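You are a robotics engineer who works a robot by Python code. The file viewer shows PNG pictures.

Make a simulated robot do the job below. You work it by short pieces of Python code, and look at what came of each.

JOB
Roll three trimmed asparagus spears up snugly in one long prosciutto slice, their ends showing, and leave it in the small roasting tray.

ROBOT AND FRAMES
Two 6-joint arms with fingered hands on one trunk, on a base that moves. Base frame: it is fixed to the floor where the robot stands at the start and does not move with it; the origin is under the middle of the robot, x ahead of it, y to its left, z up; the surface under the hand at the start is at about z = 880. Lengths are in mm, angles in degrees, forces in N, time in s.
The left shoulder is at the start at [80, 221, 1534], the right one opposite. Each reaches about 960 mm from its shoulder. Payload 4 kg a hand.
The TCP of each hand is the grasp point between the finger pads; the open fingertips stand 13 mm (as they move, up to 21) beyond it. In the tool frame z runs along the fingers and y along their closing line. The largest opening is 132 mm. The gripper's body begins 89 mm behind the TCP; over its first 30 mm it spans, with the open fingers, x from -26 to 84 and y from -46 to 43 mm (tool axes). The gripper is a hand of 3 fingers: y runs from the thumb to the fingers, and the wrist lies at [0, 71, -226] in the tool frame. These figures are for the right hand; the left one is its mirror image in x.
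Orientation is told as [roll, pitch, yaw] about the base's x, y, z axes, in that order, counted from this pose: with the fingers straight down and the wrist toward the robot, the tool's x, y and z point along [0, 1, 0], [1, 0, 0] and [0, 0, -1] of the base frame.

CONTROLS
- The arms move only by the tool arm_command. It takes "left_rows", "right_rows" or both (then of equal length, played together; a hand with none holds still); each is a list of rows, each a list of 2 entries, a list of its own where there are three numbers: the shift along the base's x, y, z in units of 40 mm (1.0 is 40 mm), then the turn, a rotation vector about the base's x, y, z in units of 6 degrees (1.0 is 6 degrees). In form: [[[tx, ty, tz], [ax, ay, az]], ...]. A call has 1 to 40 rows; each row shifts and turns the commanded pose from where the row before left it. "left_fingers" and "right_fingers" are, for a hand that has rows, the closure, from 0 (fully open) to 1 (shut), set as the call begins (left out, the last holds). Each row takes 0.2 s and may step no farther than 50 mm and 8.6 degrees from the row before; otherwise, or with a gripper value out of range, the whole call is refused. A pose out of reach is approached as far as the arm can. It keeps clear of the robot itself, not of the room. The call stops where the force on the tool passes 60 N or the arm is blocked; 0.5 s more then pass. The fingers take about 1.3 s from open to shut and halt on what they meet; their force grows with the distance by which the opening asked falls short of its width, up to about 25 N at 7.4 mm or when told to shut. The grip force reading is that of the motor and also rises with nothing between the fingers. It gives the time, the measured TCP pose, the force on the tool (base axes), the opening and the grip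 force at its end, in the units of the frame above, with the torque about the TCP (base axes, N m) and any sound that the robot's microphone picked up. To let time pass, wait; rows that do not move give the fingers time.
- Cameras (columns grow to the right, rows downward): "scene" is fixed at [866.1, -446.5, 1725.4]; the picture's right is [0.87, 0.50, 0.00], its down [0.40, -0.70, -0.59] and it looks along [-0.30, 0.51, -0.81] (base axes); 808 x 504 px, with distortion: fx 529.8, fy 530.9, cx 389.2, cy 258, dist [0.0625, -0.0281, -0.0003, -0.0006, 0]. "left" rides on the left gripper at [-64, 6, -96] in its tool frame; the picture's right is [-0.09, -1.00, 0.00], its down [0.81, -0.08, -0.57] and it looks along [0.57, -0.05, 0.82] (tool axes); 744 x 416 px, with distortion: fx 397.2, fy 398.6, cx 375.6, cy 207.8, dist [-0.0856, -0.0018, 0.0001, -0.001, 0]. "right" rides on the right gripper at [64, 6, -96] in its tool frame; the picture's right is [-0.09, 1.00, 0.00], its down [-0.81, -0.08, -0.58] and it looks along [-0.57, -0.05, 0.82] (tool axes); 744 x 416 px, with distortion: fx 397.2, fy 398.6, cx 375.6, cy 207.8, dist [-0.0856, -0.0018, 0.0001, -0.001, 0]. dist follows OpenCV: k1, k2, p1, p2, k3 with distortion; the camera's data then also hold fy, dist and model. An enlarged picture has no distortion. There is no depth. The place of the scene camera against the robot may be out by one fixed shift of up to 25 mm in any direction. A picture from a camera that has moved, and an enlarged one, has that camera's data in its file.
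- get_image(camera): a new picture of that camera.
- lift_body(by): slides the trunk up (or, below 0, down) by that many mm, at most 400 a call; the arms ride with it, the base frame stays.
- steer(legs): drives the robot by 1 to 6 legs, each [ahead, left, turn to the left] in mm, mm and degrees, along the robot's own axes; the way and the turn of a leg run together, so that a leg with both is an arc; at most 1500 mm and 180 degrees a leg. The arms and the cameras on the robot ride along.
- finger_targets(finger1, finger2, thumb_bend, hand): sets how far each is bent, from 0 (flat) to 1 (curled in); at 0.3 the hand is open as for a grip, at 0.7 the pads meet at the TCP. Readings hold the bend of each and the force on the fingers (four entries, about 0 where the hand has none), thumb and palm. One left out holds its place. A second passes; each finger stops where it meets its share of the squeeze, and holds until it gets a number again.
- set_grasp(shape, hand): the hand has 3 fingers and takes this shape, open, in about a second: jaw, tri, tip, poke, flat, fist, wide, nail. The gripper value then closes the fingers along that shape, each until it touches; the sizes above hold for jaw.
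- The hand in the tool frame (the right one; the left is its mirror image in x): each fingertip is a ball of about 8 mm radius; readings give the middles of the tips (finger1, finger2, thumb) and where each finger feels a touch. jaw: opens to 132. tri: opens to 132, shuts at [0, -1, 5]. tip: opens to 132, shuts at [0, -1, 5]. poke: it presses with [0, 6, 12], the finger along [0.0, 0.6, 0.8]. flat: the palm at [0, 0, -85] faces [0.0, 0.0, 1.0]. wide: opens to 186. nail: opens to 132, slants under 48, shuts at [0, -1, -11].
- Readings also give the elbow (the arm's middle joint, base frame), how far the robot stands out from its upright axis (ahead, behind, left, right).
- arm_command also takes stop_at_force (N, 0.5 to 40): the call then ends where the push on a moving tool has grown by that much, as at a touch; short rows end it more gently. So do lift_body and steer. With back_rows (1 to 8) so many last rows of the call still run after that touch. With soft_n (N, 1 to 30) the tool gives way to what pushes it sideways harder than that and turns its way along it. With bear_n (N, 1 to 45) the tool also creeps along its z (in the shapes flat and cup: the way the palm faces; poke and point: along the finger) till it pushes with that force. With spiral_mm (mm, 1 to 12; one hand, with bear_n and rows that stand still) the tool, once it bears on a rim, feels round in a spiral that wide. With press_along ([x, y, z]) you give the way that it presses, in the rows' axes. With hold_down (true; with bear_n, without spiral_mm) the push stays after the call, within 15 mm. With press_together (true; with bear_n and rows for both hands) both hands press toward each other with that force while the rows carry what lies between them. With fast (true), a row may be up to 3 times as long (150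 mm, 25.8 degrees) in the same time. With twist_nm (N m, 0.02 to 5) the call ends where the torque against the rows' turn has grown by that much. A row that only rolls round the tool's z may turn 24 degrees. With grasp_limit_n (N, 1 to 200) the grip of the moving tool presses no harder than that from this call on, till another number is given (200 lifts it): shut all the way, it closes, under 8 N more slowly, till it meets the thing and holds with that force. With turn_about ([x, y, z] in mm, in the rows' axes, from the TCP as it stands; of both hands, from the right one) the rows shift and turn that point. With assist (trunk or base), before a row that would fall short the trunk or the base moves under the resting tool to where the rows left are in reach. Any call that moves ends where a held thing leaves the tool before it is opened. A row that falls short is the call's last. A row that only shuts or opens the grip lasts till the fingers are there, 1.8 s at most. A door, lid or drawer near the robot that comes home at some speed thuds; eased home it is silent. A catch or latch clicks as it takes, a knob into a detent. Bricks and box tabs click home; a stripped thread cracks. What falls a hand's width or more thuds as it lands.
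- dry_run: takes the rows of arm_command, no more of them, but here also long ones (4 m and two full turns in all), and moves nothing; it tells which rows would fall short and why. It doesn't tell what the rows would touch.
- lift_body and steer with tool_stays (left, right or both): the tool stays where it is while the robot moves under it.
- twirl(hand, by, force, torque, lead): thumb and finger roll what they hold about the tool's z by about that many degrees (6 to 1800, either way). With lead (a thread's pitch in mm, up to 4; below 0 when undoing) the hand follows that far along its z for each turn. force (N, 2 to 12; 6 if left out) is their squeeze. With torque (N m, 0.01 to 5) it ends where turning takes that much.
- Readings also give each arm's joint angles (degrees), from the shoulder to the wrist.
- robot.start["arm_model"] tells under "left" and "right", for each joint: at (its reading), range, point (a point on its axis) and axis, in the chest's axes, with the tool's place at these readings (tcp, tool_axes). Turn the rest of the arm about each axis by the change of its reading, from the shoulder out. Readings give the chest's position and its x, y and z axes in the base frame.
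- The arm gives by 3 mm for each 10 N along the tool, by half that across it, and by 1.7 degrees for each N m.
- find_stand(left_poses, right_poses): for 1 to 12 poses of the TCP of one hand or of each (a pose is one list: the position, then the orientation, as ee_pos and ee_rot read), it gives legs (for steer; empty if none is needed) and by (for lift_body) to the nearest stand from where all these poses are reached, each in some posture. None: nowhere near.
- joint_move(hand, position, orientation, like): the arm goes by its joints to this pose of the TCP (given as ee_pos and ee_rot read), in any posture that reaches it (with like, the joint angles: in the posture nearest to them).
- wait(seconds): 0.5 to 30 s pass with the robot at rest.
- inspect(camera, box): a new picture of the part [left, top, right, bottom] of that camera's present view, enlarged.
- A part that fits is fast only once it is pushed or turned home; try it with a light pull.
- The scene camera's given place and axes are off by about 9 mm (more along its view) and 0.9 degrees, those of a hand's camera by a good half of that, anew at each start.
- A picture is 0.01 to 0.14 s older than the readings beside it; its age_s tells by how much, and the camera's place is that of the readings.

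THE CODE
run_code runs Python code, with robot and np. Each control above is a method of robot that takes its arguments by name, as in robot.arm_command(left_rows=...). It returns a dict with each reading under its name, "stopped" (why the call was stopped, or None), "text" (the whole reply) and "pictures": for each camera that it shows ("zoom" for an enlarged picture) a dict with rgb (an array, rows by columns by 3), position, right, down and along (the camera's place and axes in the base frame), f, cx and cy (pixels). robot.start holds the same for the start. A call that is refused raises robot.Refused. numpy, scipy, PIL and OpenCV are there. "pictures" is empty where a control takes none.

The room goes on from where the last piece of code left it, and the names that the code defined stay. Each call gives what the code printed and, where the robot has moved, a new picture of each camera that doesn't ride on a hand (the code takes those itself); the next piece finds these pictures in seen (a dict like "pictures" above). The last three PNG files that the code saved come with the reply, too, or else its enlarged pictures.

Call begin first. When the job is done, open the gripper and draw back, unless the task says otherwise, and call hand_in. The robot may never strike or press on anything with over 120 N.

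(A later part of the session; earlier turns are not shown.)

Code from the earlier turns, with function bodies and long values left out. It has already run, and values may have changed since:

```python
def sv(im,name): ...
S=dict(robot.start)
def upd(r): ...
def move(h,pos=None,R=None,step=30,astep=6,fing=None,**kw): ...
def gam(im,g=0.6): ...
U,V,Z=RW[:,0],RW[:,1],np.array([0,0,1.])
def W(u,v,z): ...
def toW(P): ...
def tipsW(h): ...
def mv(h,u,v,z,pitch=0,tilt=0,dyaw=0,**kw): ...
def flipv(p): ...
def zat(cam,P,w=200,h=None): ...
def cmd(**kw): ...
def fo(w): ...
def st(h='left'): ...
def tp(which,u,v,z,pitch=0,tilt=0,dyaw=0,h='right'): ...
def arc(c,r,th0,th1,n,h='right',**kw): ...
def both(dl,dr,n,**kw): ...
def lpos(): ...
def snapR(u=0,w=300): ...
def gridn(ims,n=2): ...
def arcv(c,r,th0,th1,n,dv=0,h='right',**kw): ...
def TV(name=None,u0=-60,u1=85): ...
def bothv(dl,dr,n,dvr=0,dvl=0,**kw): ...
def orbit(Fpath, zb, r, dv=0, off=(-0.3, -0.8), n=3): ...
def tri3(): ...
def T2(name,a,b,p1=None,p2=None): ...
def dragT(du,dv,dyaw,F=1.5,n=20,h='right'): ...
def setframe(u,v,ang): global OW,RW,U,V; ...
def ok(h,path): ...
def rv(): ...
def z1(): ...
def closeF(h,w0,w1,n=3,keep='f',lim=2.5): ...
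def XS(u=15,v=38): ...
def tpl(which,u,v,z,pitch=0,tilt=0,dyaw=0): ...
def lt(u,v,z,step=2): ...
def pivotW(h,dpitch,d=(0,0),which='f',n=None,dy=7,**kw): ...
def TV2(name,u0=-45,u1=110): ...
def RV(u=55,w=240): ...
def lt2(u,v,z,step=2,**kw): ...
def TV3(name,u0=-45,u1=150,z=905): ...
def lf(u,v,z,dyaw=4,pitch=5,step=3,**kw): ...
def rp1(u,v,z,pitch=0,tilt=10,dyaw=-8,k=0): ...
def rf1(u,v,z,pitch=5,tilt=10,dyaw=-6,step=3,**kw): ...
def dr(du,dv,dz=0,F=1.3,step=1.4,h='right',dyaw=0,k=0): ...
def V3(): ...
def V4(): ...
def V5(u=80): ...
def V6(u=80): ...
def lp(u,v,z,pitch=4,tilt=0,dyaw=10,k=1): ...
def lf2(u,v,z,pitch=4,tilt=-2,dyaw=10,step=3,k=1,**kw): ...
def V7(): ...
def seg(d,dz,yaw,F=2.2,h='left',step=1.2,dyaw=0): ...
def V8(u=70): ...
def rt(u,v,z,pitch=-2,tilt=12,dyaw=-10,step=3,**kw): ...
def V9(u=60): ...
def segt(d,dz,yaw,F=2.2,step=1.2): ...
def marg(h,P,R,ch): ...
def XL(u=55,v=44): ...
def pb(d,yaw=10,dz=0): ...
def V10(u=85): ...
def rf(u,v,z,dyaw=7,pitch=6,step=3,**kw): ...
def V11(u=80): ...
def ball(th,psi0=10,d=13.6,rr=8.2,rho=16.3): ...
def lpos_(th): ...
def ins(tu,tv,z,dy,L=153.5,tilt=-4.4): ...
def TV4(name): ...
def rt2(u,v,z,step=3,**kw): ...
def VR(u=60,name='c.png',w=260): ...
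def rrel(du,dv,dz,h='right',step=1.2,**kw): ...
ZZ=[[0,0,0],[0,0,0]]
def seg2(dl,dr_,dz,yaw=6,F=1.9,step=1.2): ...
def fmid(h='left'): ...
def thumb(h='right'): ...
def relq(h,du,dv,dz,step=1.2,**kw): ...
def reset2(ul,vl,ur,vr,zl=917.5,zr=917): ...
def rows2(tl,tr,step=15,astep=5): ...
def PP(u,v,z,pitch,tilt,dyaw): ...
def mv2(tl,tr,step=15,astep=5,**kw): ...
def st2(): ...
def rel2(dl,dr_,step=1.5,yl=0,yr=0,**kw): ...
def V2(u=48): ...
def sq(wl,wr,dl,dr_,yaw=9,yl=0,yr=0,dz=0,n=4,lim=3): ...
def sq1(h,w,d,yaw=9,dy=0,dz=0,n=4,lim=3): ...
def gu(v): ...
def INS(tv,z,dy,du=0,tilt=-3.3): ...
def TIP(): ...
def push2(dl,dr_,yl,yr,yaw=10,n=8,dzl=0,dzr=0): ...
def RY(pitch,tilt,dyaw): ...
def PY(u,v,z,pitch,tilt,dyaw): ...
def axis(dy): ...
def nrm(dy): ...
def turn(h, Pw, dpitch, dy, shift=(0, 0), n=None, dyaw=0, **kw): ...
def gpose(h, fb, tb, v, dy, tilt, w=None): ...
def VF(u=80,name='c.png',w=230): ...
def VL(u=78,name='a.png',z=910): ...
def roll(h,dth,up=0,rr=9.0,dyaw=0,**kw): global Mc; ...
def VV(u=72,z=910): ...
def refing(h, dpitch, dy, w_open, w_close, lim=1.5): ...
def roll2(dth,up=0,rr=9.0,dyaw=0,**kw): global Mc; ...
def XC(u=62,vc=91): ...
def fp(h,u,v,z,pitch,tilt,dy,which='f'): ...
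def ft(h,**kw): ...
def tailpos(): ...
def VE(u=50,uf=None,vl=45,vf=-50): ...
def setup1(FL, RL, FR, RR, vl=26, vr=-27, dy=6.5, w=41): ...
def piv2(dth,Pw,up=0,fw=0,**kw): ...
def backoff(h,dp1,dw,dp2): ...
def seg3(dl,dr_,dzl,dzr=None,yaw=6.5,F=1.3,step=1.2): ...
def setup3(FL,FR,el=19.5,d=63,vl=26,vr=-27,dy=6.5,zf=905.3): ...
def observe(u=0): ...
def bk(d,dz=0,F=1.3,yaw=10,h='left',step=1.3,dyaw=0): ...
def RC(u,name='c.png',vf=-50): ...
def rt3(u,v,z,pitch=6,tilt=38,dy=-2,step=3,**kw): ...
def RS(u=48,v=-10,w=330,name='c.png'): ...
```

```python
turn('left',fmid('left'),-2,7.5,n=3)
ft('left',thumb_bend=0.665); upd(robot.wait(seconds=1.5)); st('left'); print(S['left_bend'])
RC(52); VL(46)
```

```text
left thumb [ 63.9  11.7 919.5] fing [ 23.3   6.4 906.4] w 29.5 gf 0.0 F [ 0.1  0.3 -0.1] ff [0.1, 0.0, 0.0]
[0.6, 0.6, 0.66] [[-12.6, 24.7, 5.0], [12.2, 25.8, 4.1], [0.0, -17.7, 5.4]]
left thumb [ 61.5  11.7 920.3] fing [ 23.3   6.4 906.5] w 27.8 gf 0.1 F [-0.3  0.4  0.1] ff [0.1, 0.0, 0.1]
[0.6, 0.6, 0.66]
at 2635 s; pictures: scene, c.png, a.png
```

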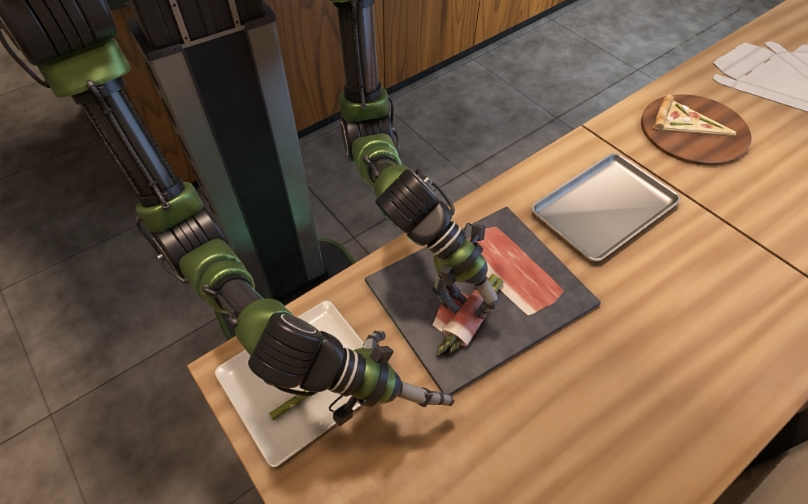

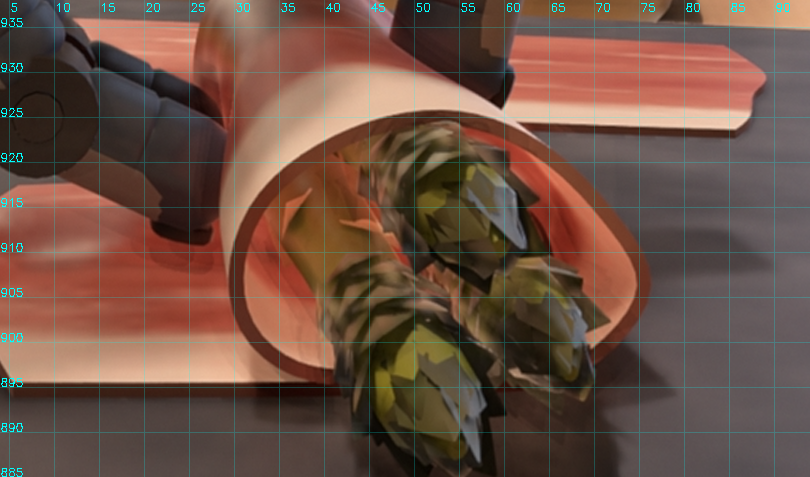

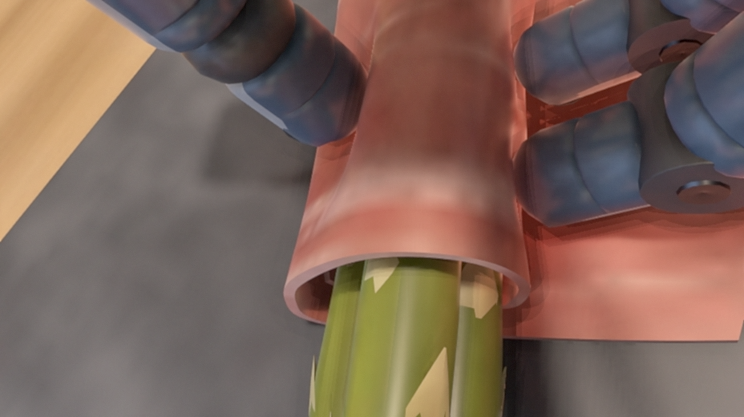

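```python
print(ok('right',[tp('t',10,-90,945,6,34,-2),tp('t',6,-28,915,6,34,-2),tp('t',6,-28,902,6,34,-2)]))
mv('right',30,-158,968,2,38,-2)
rt3(8,-90,950,tilt=34,step=10); rt3(6,-45,922,tilt=34,step=6,stop_at_force=2.5); rt3(6,-28,910,tilt=34,step=2.5,stop_at_force=2.5); st('right'); print(tipsW('right').round(1))
VL(40); RS(30,-20,380)
```

```text
(6, 'every row is in reach')
right thumb [  5.6 -27.8 911.1] fing [-141.3  -23.7  929. ] w 131.1 gf 0.1 F [0.4 0.4 0.1] ff [0.0, 0.0, 0.0]
[[-141.5  -33.6  922.1]
 [-141.   -13.8  936. ]
 [   5.6  -27.8  911.1]]
at 2644 s; pictures: scene, a.png, c.png
```

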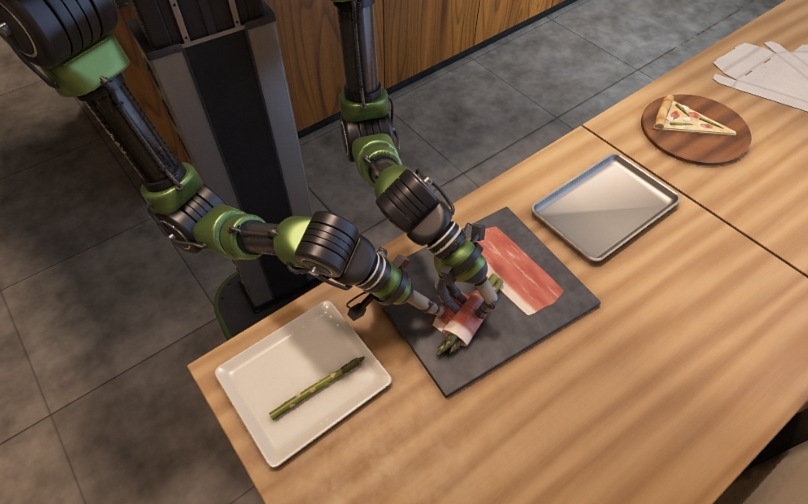

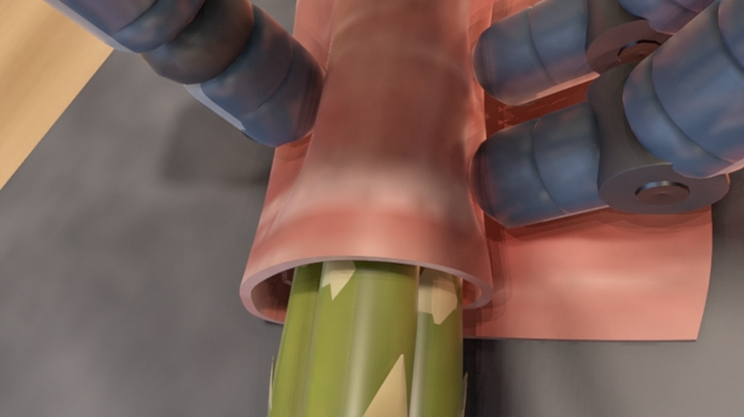

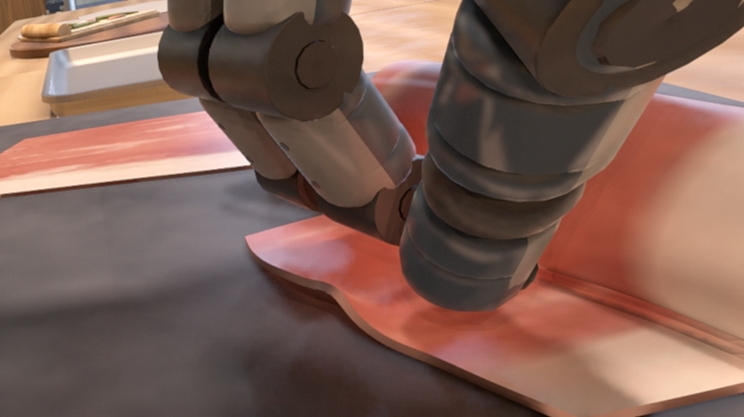

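```python
relq('right',0,2,-5,1.5,stop_at_force=2)
r=cmd(right_rows=[ZZ]*7,bear_n=4,press_along=[0,0,-1],hold_down=True); st('right')
ft('left',thumb_bend=0.685); 
def pull(d,dz=0,yaw=6.5,dy=0,step=1.0,**kw):
    a=np.radians(yaw); v=(U*np.cos(a)+V*np.sin(a))*d+Z*dz; n=max(2,int(np.ceil(abs(d)/step)))
    r=cmd(left_rows=[[list(v/n/40),list(Z*dy/n/6)]]*n,**kw); st('left'); st('right'); return r
pull(7,dz=0.5)
VL(50); RS(45,-45,300)
```

```text
right thumb [  3.9 -26.7 901.4] fing [-143.1  -22.3  917.5] w 131.8 gf 0.0 F [-1.4 -1.1  3.1] ff [0.0, 0.0, 0.0]
left thumb [ 60.3  11.9 919.5] fing [ 23.8   7.3 906.7] w 26.4 gf 0.2 F [ 0.3 -0.   2.8] ff [0.0, 0.0, 0.0]
[0.6, 0.59, 0.68] [[-12.6, 24.7, 5.0], [12.2, 25.8, 4.1], [0.0, -13.8, 4.4]]
left thumb [ 65.4  12.4 919.5] fing [ 29.8   7.8 908.3] w 25.0 gf 0.1 F [-0.8 -0.7  2.9] ff [0.0, 0.1, 0.0]
right thumb [  3.8 -26.3 901.1] fing [-143.3  -22.2  917.4] w 131.7 gf 0.1 F [-1.8  0.5  2.9] ff [0.0, 0.1, 0.0]
at 2650 s; pictures: scene, a.png, c.png
```

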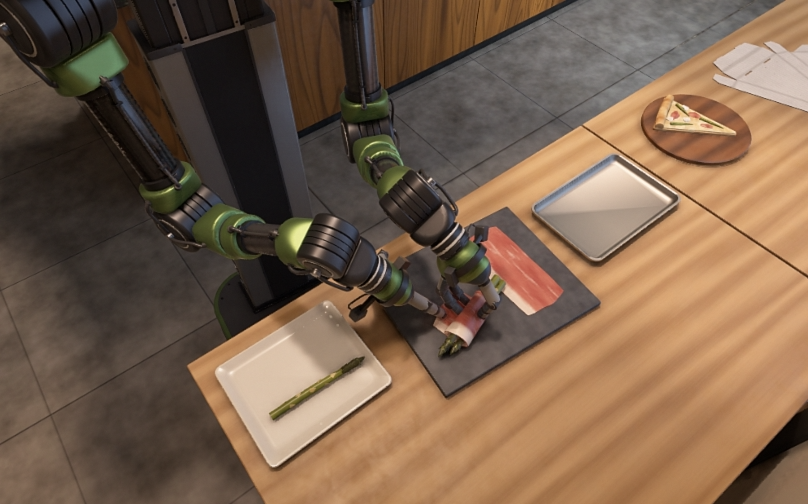

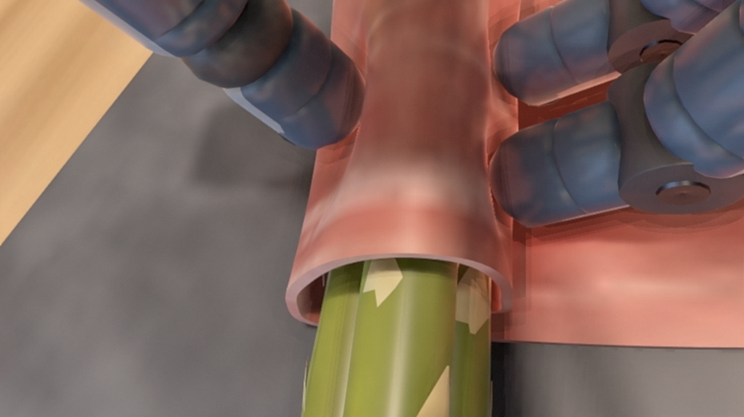

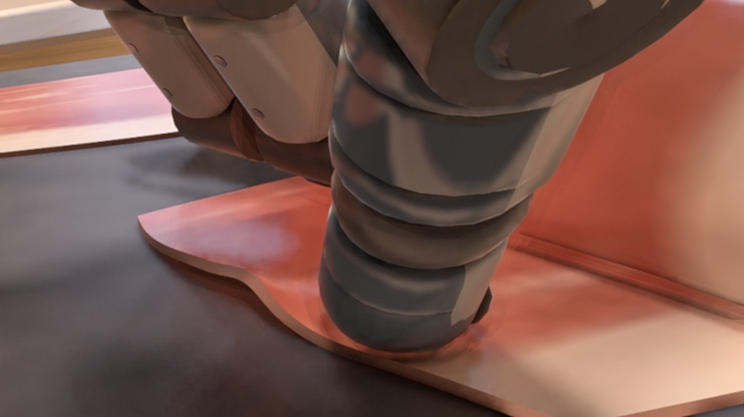

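```python
ft('left',thumb_bend=0.645); upd(robot.wait(seconds=0.5))
relq('left',-1.0,0,-2.8,1.0); st('left')
relq('right',0,0,5,2); p=thumb('right'); relq('right',11-p[0],-25-p[1],0,2,stop_at_force=2)
r=cmd(right_rows=[ZZ]*9,bear_n=4,press_along=[0,0,-1],hold_down=True); st('right')
pull(8,dz=0)
VL(56); RS(45,-45,300)
```

```text
left thumb [ 71.   13.1 922.8] fing [ 29.    7.6 908. ] w 30.4 gf 0.0 F [-0.6  0.2  0.9] ff [0.0, 0.1, 0.1]
[0.6, 0.6, 0.64] [[-12.6, 24.7, 5.0], [12.2, 25.8, 4.1], [0.0, -19.6, 4.3]]
left thumb [ 70.2  13.7 919.4] fing [ 28.2   8.3 904.6] w 30.4 gf 0.1 F [-1.2 -0.6  2. ] ff [0.1, 0.0, 0.0]
right thumb [ 14.5 -23.4 901.6] fing [-133.7  -19.1  917.3] w 132.0 gf 0.1 F [-1.9  0.5  6.1] ff [0.1, 0.1, 0.0]
left thumb [ 77.1  15.  918.7] fing [ 35.1   9.6 903.9] w 31.2 gf 0.0 F [-1.6 -0.1  2. ] ff [0.0, 0.0, 0.0]
right thumb [ 14.4 -23.3 901.8] fing [-133.8  -19.   917.7] w 132.0 gf 0.0 F [-1.1  2.   4.2] ff [0.0, 0.0, 0.0]
at 2660 s; pictures: scene, a.png, c.png
```

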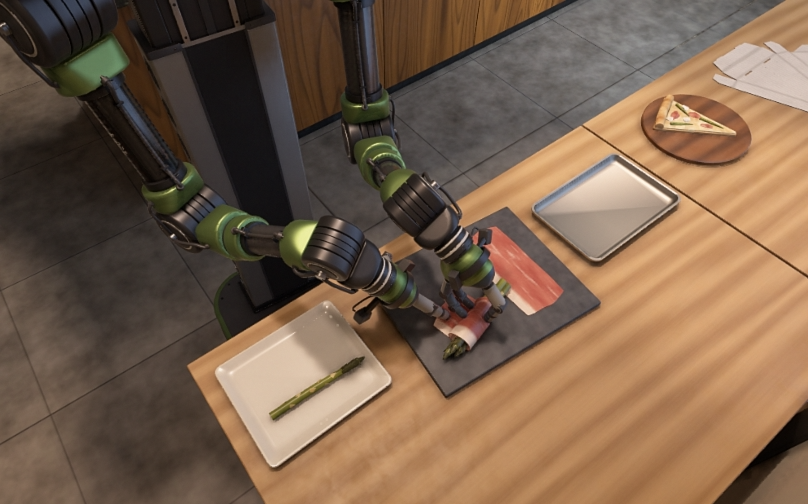

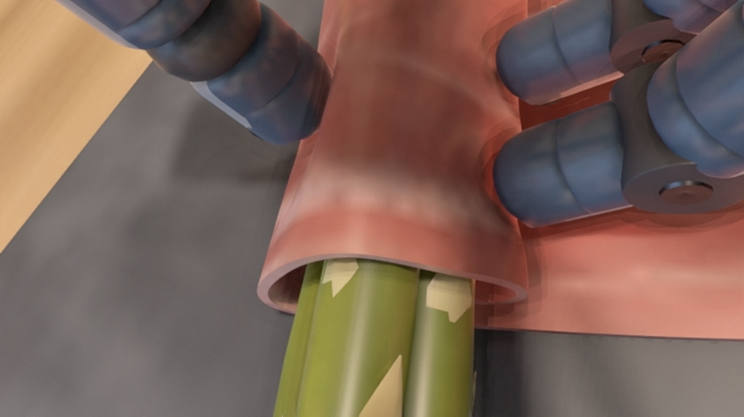

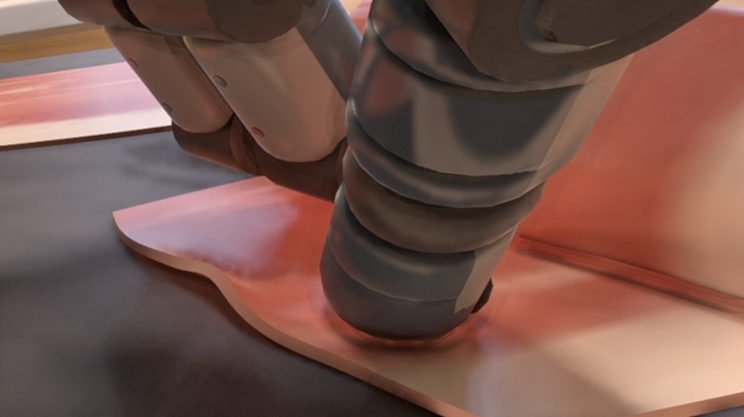

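```python
relq('right',0,-4,10,3); rt3(14,-90,950,tilt=36,step=10)
mv('right',45,-158,965,2,39,-2); mv('right',60,-158,936,-6,40,-2)
RC(62); VL(56); st('left')
```

```text
left thumb [ 77.4  14.5 918.5] fing [ 35.4   9.1 903.7] w 31.2 gf 0.0 F [-1.2  0.6  2.6] ff [0.0, 0.1, 0.1]
at 2666 s; pictures: scene, c.png, a.png
```

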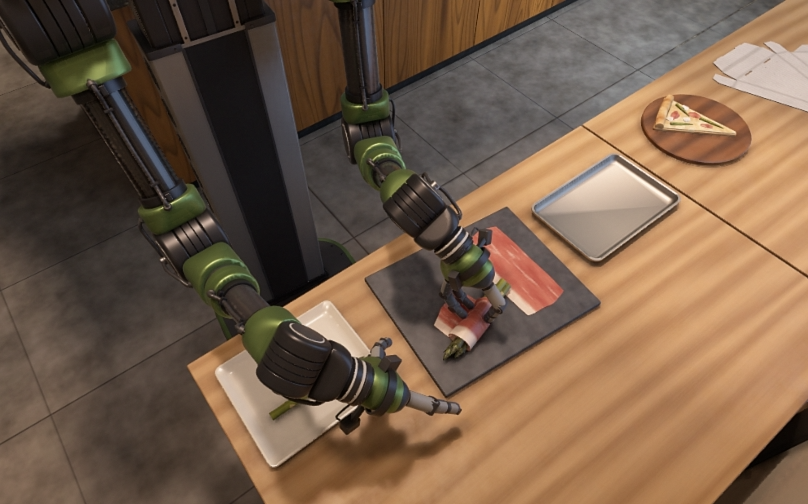

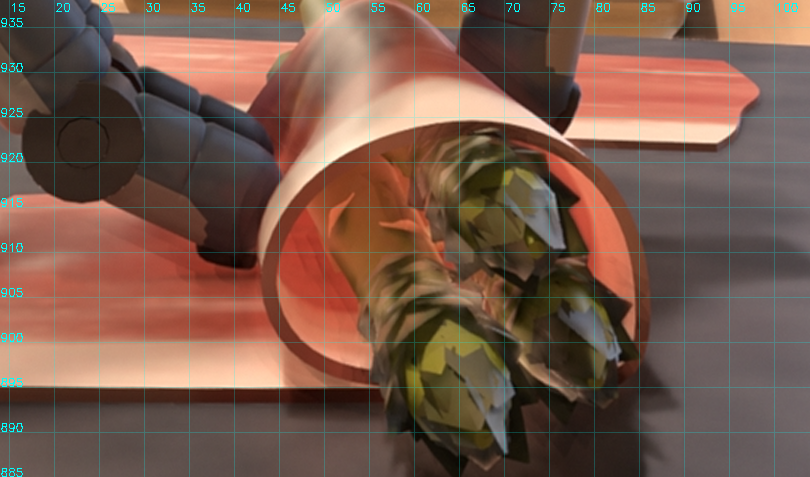

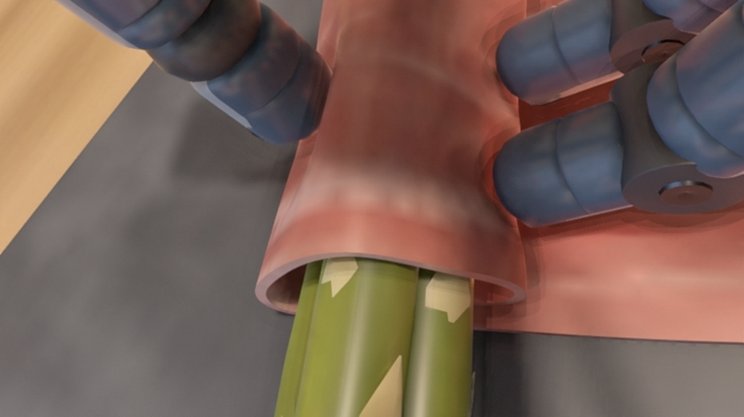

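```python
ft('left',thumb_bend=0.56); upd(robot.wait(seconds=0.5))
move('left',*fp('left',36,9,909,-12,0,7),step=1.3,astep=2,stop_at_force=4); st('left')
move('left',*fp('left',40,9,914.5,-6,0,7),step=1.3,astep=2,stop_at_force=3); st('left')
move('left',*fp('left',44,9.5,918.5,-2,0,7),step=1.3,astep=2,stop_at_force=3); st('left')
RC(66); VL(60)
```

```text
left thumb [ 86.5  15.6 921.4] fing [ 35.5   9.2 903.6] w 40.4 gf 0.1 F [-0.5  0.4  0.4] ff [0.1, 0.0, 0.0]
[0.6, 0.6, 0.58] [[-12.6, 24.7, 5.0], [12.2, 25.8, 4.1], [0.2, -29.2, 4.4]]
left thumb [ 93.3  14.3 921.2] fing [ 38.4   8.3 909.5] w 43.3 gf 0.0 F [-0.   0.2  0.1] ff [0.1, 0.1, 0.0]
left thumb [ 97.  16. 919.] fing [ 41.2   9.9 913. ] w 43.3 gf 0.1 F [-0.5  0.8  0.1] ff [0.0, 0.0, 0.0]
left thumb [ 98.8  15.6 921.5] fing [ 42.7   9.3 919.6] w 43.3 gf 0.1 F [-0.3  0.3  0. ] ff [0.0, 0.0, 0.1]
at 2672 s; pictures: scene, c.png, a.png
```

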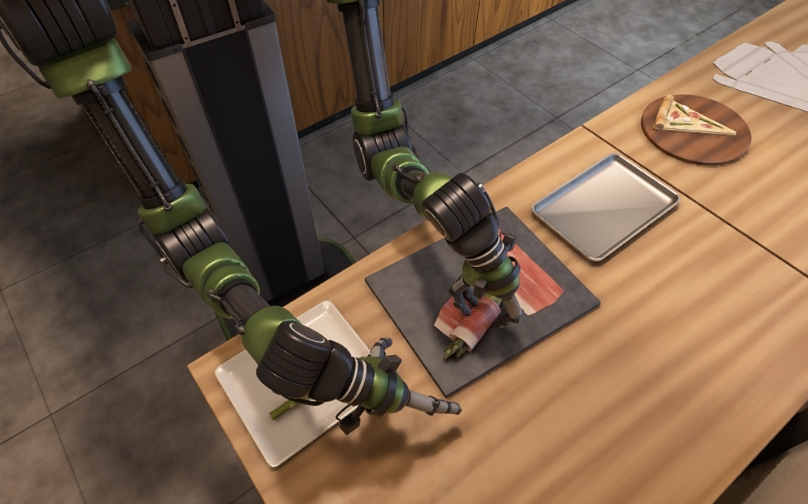

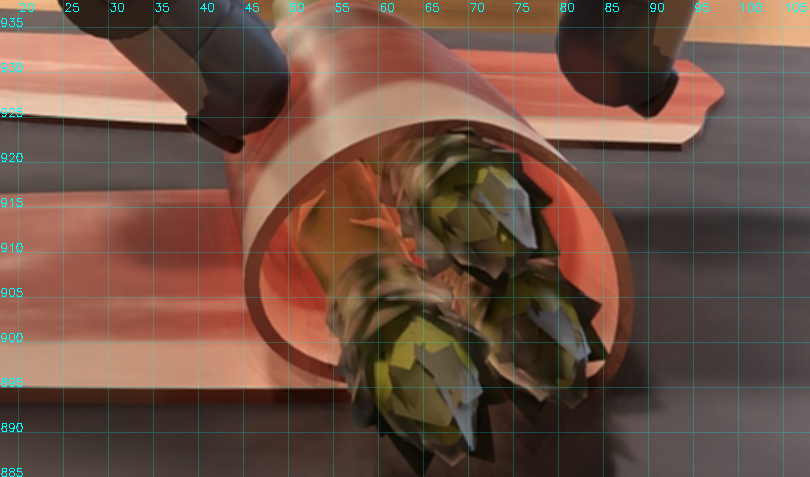

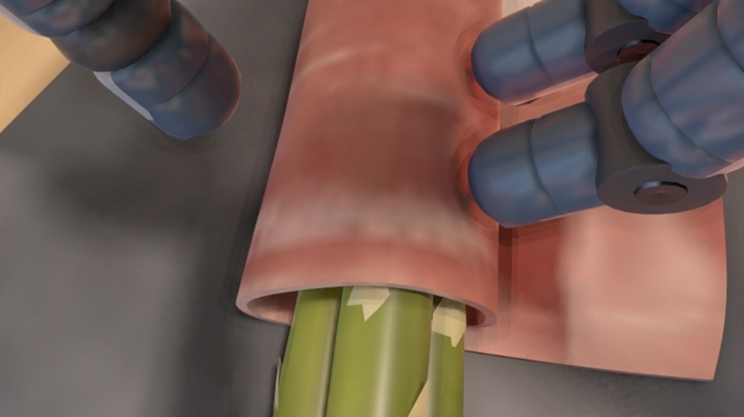

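```python
relq('left',-1,0,14,3)
cmd(left_rows=[ZZ]*5,left_fingers=fo(34)); print(S['left_fingertips'])
P,R,p=gpose('left',(35,904.5),(85,903.5),10,6,0); print(toW(P),p)
move('left',P+Z*28,R,step=3,astep=3,stop_at_force=3); st('left')
t=thumb('left'); f=fmid('left'); dp=np.degrees((t[2]-f[2]+1.0)/(t[0]-f[0])); turn('left',(t+f)/2,dp,6)
t=thumb('left'); f=fmid('left'); relq('left',60.3-(t[0]+f[0])/2,0,-12,2,stop_at_force=2.5); st('left')
RC(66); VL(60)
```

```text
[[-12.1, 24.9, 5.5], [12.1, 25.4, 4.4], [-0.3, -26.0, 3.8]]
[ 59.8  10.  908.7] 3.8176274314476917
left thumb [ 85.2  12.  931.6] fing [ 34.4   6.6 934. ] w 34.0 gf 0.1 F [-0.3  0.   0.1] ff [0.1, 0.1, 0.0]
left thumb [ 86.3  11.5 919.7] fing [ 35.4   5.9 920.7] w 34.0 gf 0.0 F [-0.6 -0.2  0.9] ff [0.0, 0.0, 0.1]
at 2679 s; pictures: scene, c.png, a.png
```

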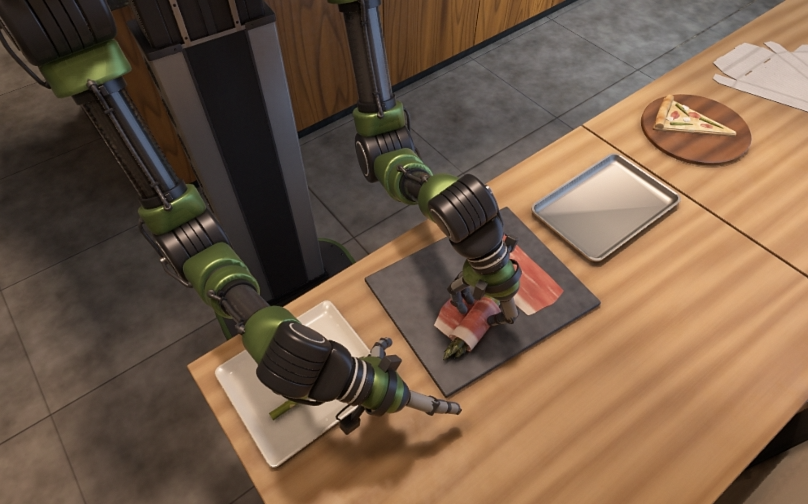

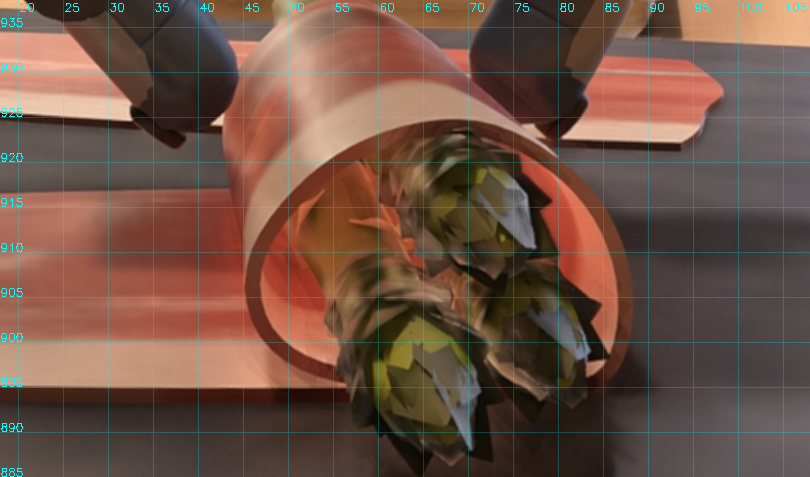

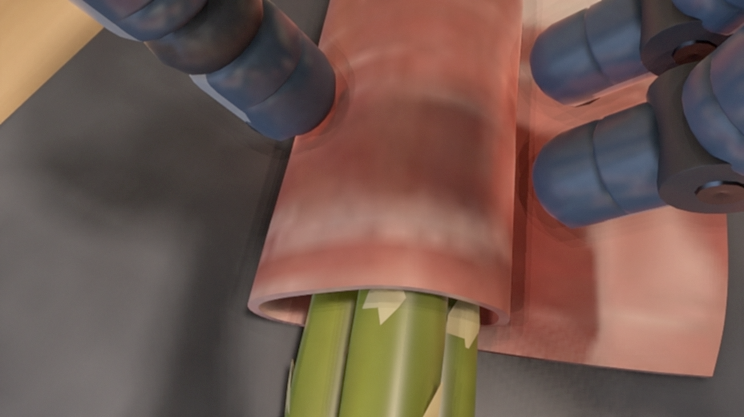

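```python
relq('left',-0.5,2,-9,1.3,stop_at_force=3); st('left')
relq('left',0,0,904.8-fmid('left')[2],1.0,stop_at_force=3.5); st('left')
RC(66); VL(60)
```

```text
left thumb [ 83.8  15.6 910.4] fing [ 32.9  10.  911.4] w 34.0 gf 0.0 F [ 0.5 -0.4  0.9] ff [0.1, 0.1, 0.0]
left thumb [ 84.4  15.3 905.3] fing [ 33.6   9.8 906.2] w 33.8 gf 0.1 F [1.7 0.8 3.5] ff [0.0, 0.1, 0.0]
at 2684 s; pictures: scene, c.png, a.png
```

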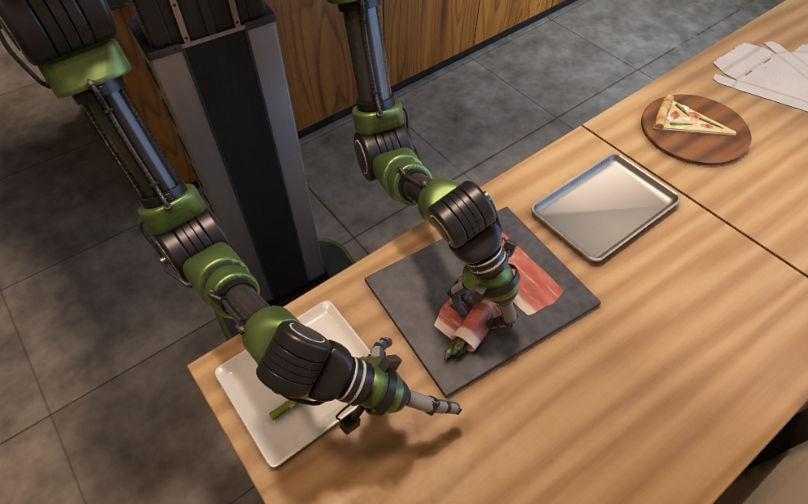

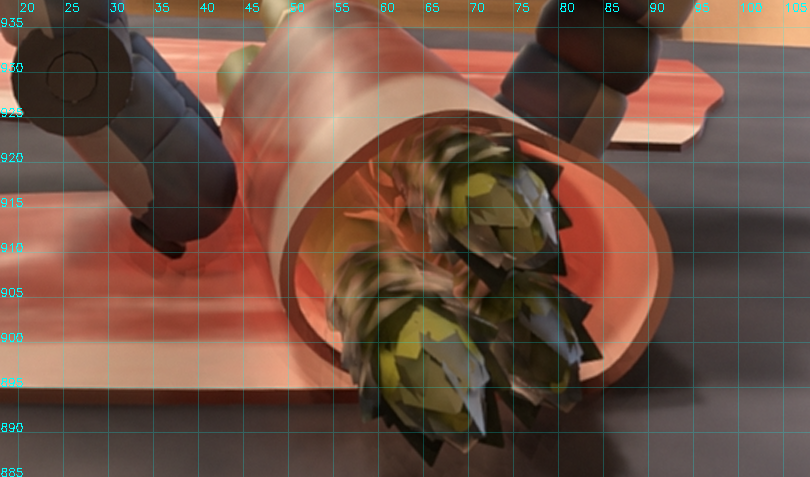

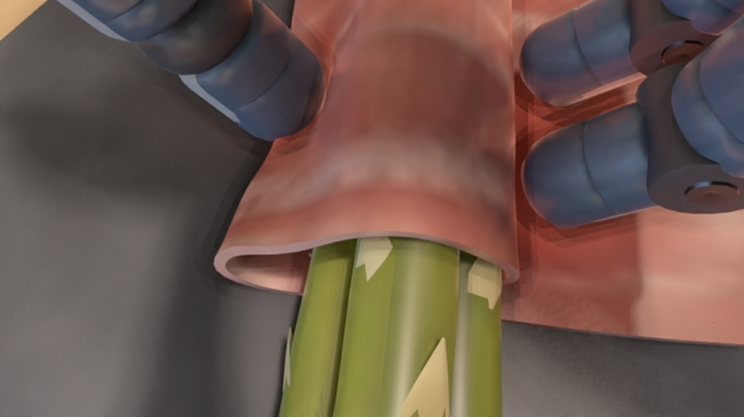

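```python
turn('left',thumb('left'),-1.8,6); st('left')
sq1('left',31,1.3,yaw=6,lim=4,n=5); st('left')
sq1('left',26,0.3,yaw=6,lim=4,n=7); st('left'); print(tipsW('left').round(1))
RC(66); VL(60)
```

```text
left thumb [ 85.3  14.4 904.9] fing [ 34.5   8.7 904.1] w 34.0 gf 0.0 F [ 1.8 -0.   4.4] ff [0.0, 0.1, 0.0]
left thumb [ 83.6  15.7 904.8] fing [ 36.6  10.3 903.7] w 32.8 gf 3.9 F [0.8 0.1 3.1] ff [0.0, 0.0, 0.0]
left thumb [ 84.3  15.3 903.7] fing [ 37.3   9.8 902.6] w 32.3 gf 4.2 F [0.1 0.6 2.8] ff [0.1, 0.0, 0.0]
[[ 36.1  21.5 902.7]
 [ 38.5  -1.9 902.5]
 [ 84.3  15.3 903.7]]
at 2687 s; pictures: scene, c.png, a.png
```

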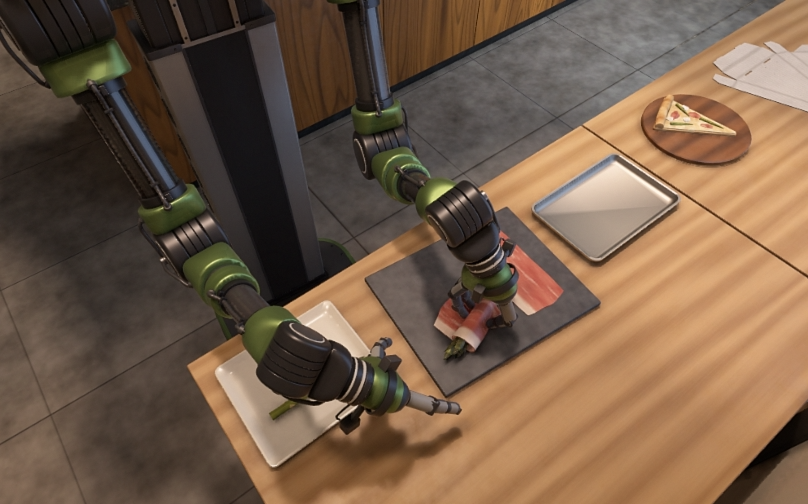

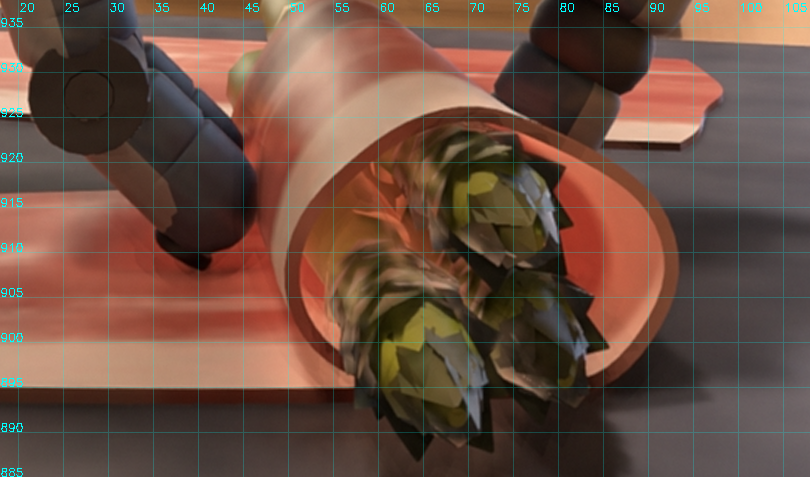

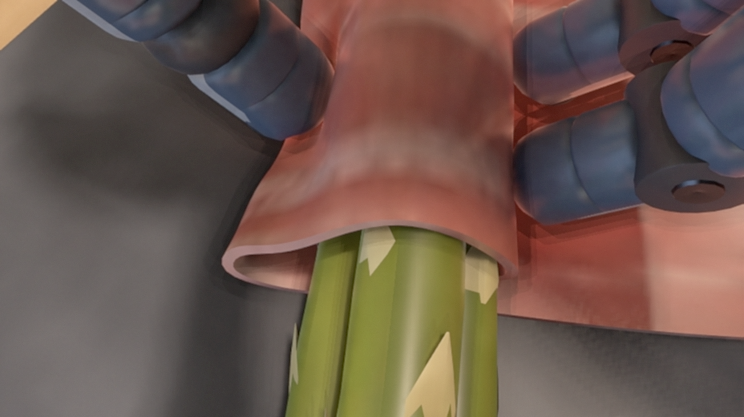

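```python
relq('left',0,0,7,1.0); cmd(left_rows=[ZZ]*3); st('left')
RC(66); VL(60)
```

```text
left thumb [ 83.9  14.9 909.5] fing [ 39.7  10.4 909.6] w 29.5 gf 3.9 F [0.9 0.8 1.6] ff [0.0, 0.0, 0.0]
at 2690 s; pictures: scene, c.png, a.png
```

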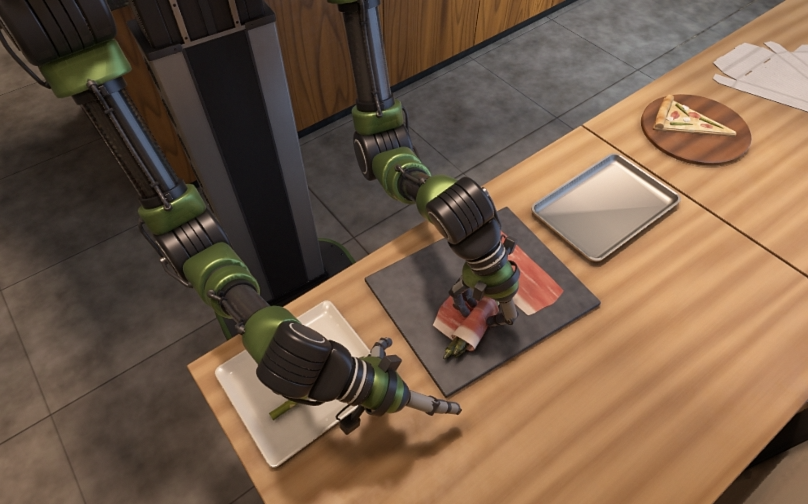

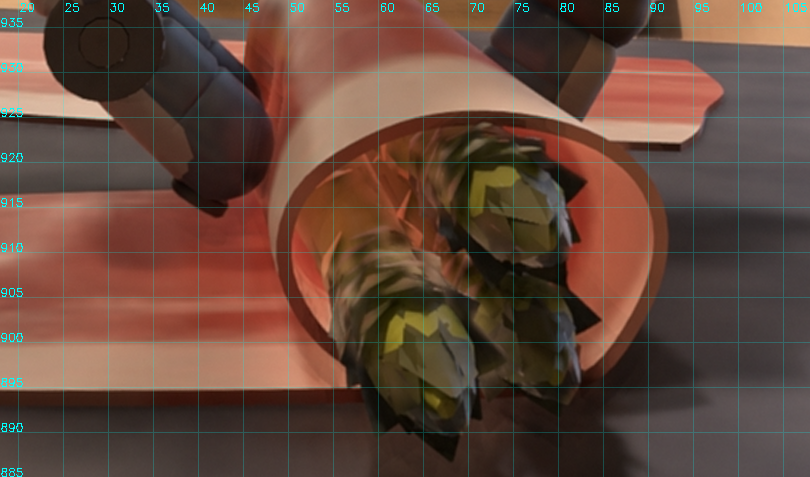

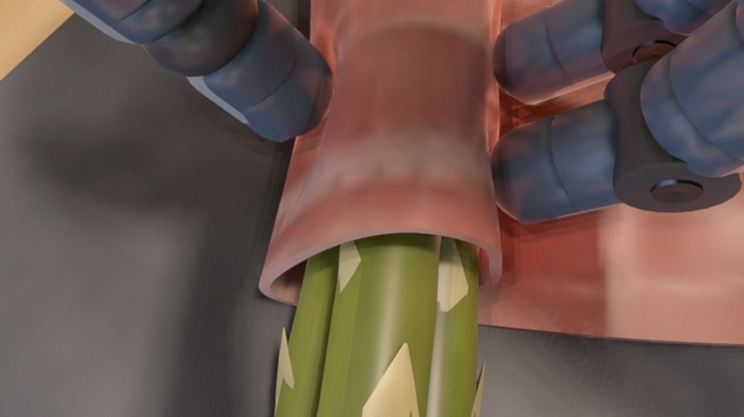

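```python
sq1('left',38,-1.5,yaw=6,dz=2,lim=4,n=5); relq('left',0,0,13,3); st('left')
RC(66); VL(60)
```

```text
left thumb [ 87.7  14.1 925.9] fing [ 32.2   8.5 924.6] w 38.9 gf 0.0 F [-0.9 -0.8 -0.8] ff [0.0, 0.1, 0.1]
at 2693 s; pictures: scene, c.png, a.png
```

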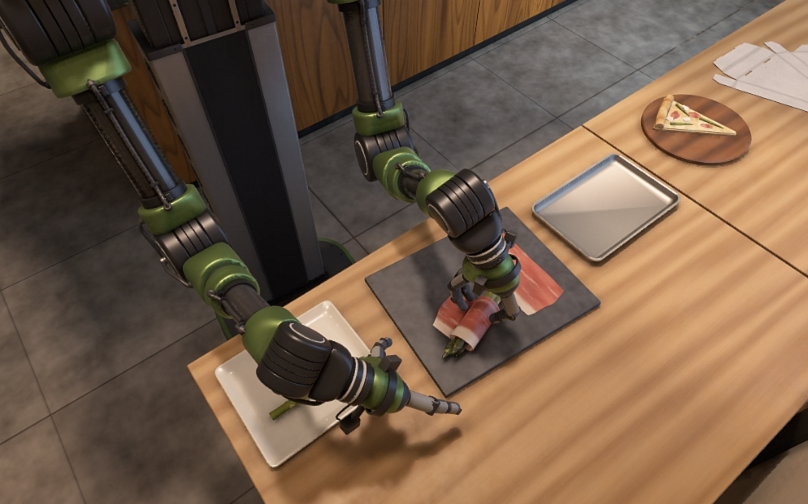

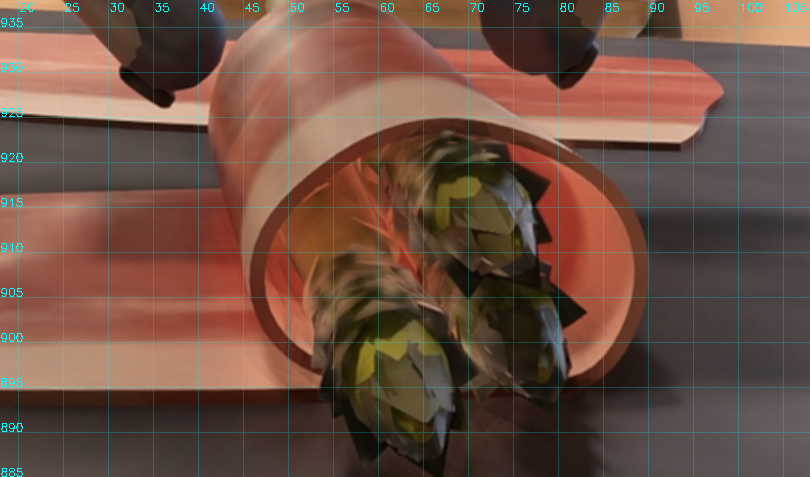

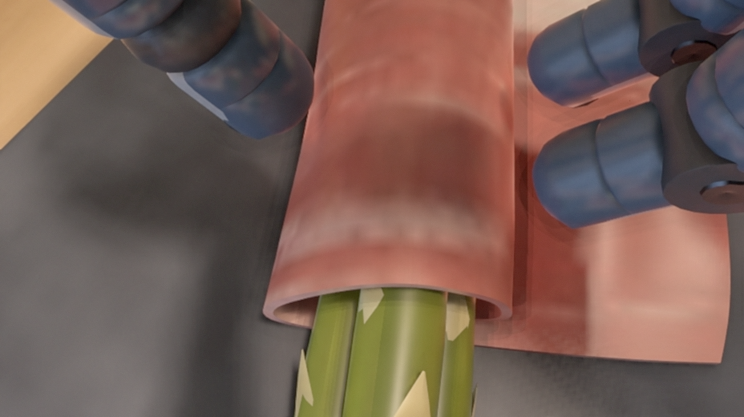

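```python
cmd(left_rows=[ZZ]*5,left_fingers=fo(34.5))
t=thumb('left'); f=fmid('left'); dp=np.degrees((t[2]-f[2]-0.3)/(t[0]-f[0])); turn('left',(t+f)/2,dp,6)
t=thumb('left'); relq('left',83-t[0],6-t[1],0,2); st('left')
relq('left',0,0,911-thumb('left')[2],1.5,stop_at_force=3); st('left')
relq('left',83.5-thumb('left')[0],0,905.5-thumb('left')[2],1.0,stop_at_force=3.5); st('left')
RC(66); VL(60)
```

```text
left thumb [ 83.    6.8 925.7] fing [ 30.8   0.6 925.3] w 35.1 gf 0.1 F [ 1.   0.7 -0.3] ff [0.1, 0.0, 0.1]
left thumb [ 85.    7.8 910.4] fing [ 32.8   1.6 910. ] w 35.1 gf 0.2 F [ 0.8  0.1 -0.6] ff [0.1, 0.0, 0.0]
left thumb [ 83.1   7.4 906.3] fing [ 31.9   1.9 906.6] w 34.6 gf 0.1 F [ 2.1 -0.1  0.5] ff [0.0, 0.1, 0.0]
at 2701 s; pictures: scene, c.png, a.png
```

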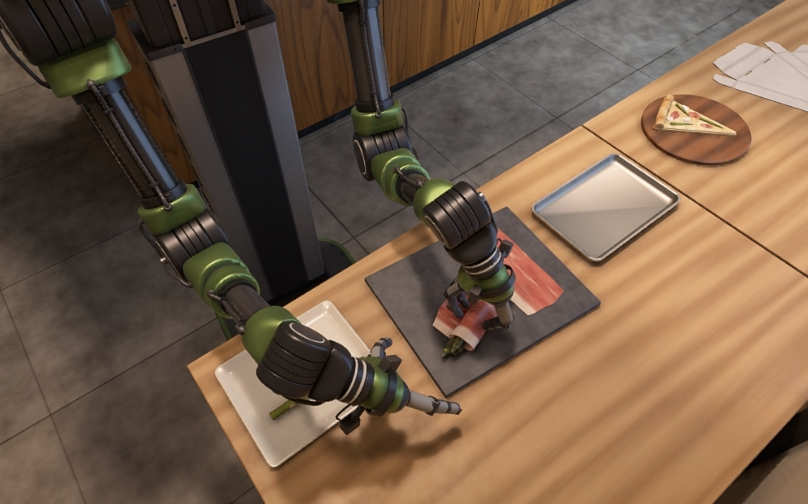

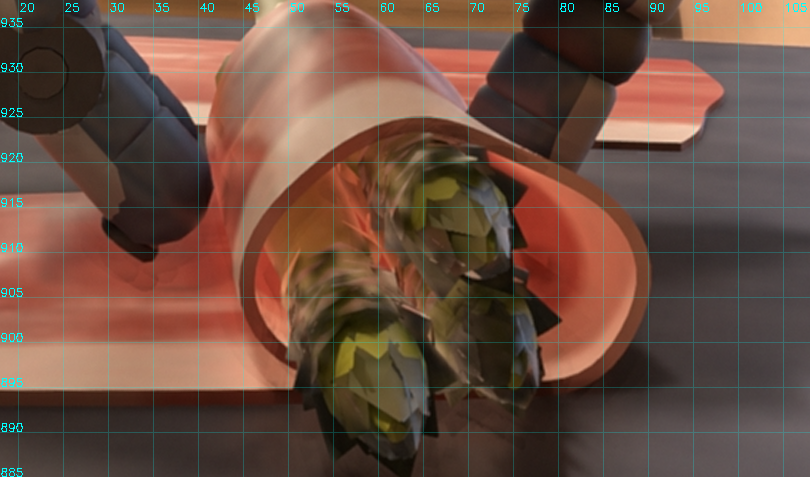

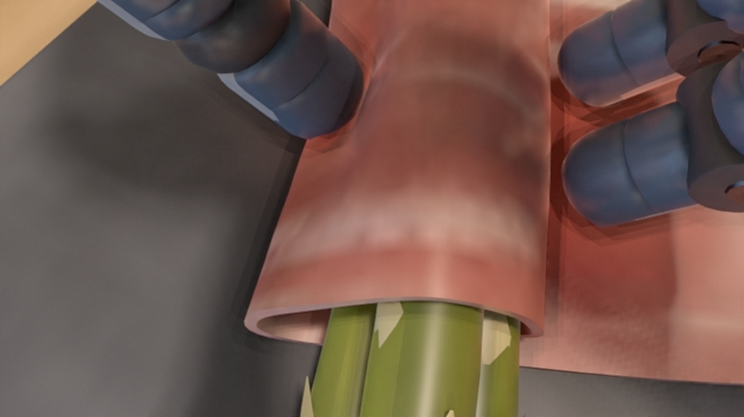

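```python
relq('left',0,0,-1.5,0.8)
sq1('left',31,0.3,yaw=6,lim=4,n=5); st('left')
sq1('left',25,0,yaw=6,lim=6,n=7); st('left'); print(tipsW('left').round(1))
RC(66); VL(60)
print(ok('right',[tp('t',8,-90,950,6,36,-2),tp('t',3,-28,915,6,36,-2),tp('t',3,-20,902,6,36,-2)]))
```

```text
left thumb [ 81.    7.9 905.1] fing [ 33.1   2.9 904.9] w 33.6 gf 3.4 F [ 0.   0.4 -0.2] ff [0.0, 0.0, 0.0]
left thumb [ 79.4   7.4 905.5] fing [ 34.1   3.  905.5] w 32.1 gf 6.0 F [0.5 0.5 0.6] ff [0.1, 0.1, 0.0]
[[ 31.8  14.9 905.5]
 [ 36.3  -8.9 905.5]
 [ 79.4   7.4 905.5]]
(7, 'every row is in reach')
at 2705 s; pictures: scene, c.png, a.png
```

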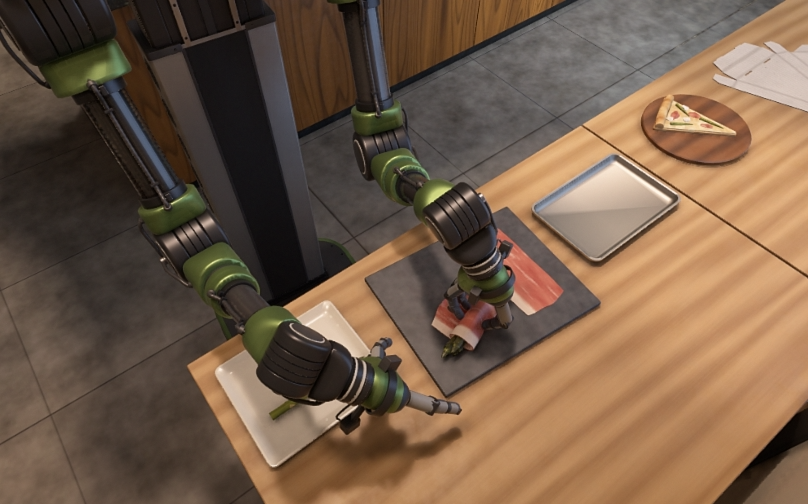

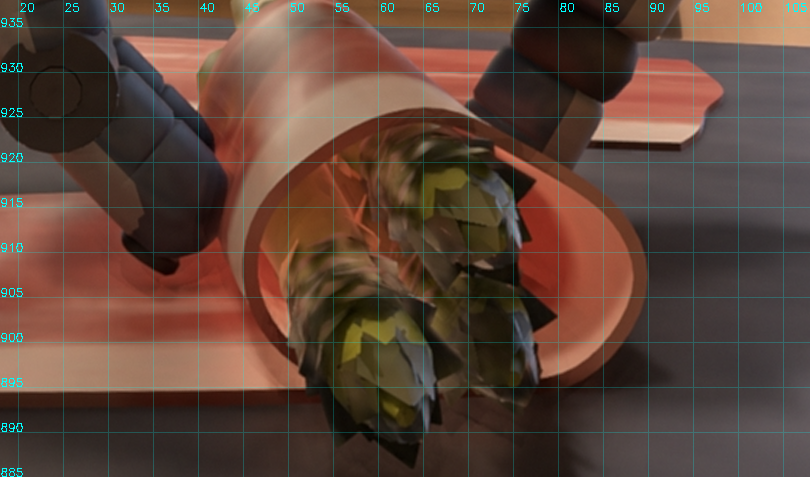

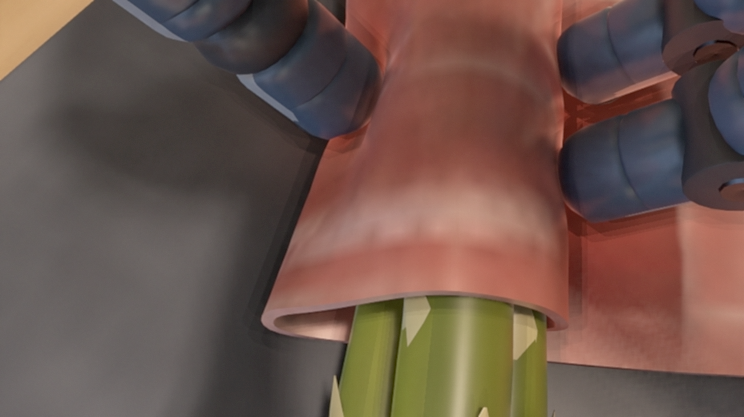

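```python
relq('left',0,0,-0.8,0.8)
mv('right',30,-158,968,2,38,-2)
rt3(6,-90,950,tilt=38,step=10); rt3(4,-42,922,tilt=38,step=6,stop_at_force=2.5); rt3(4,-19,909,tilt=38,step=2.5,stop_at_force=2.5); st('right'); st('left')
VL(60); RS(25,-15,380)
```

```text
right thumb [  3.  -17.8 906.9] fing [-144.8  -12.4  925.2] w 132.0 gf 0.1 F [-0.1 -0.  -0.8] ff [0.1, 0.0, 0.1]
left thumb [ 80.    6.1 905.8] fing [ 36.    1.1 905.2] w 30.4 gf 5.3 F [1.4 0.7 3.5] ff [0.0, 0.0, 0.0]
at 2715 s; pictures: scene, a.png, c.png
```

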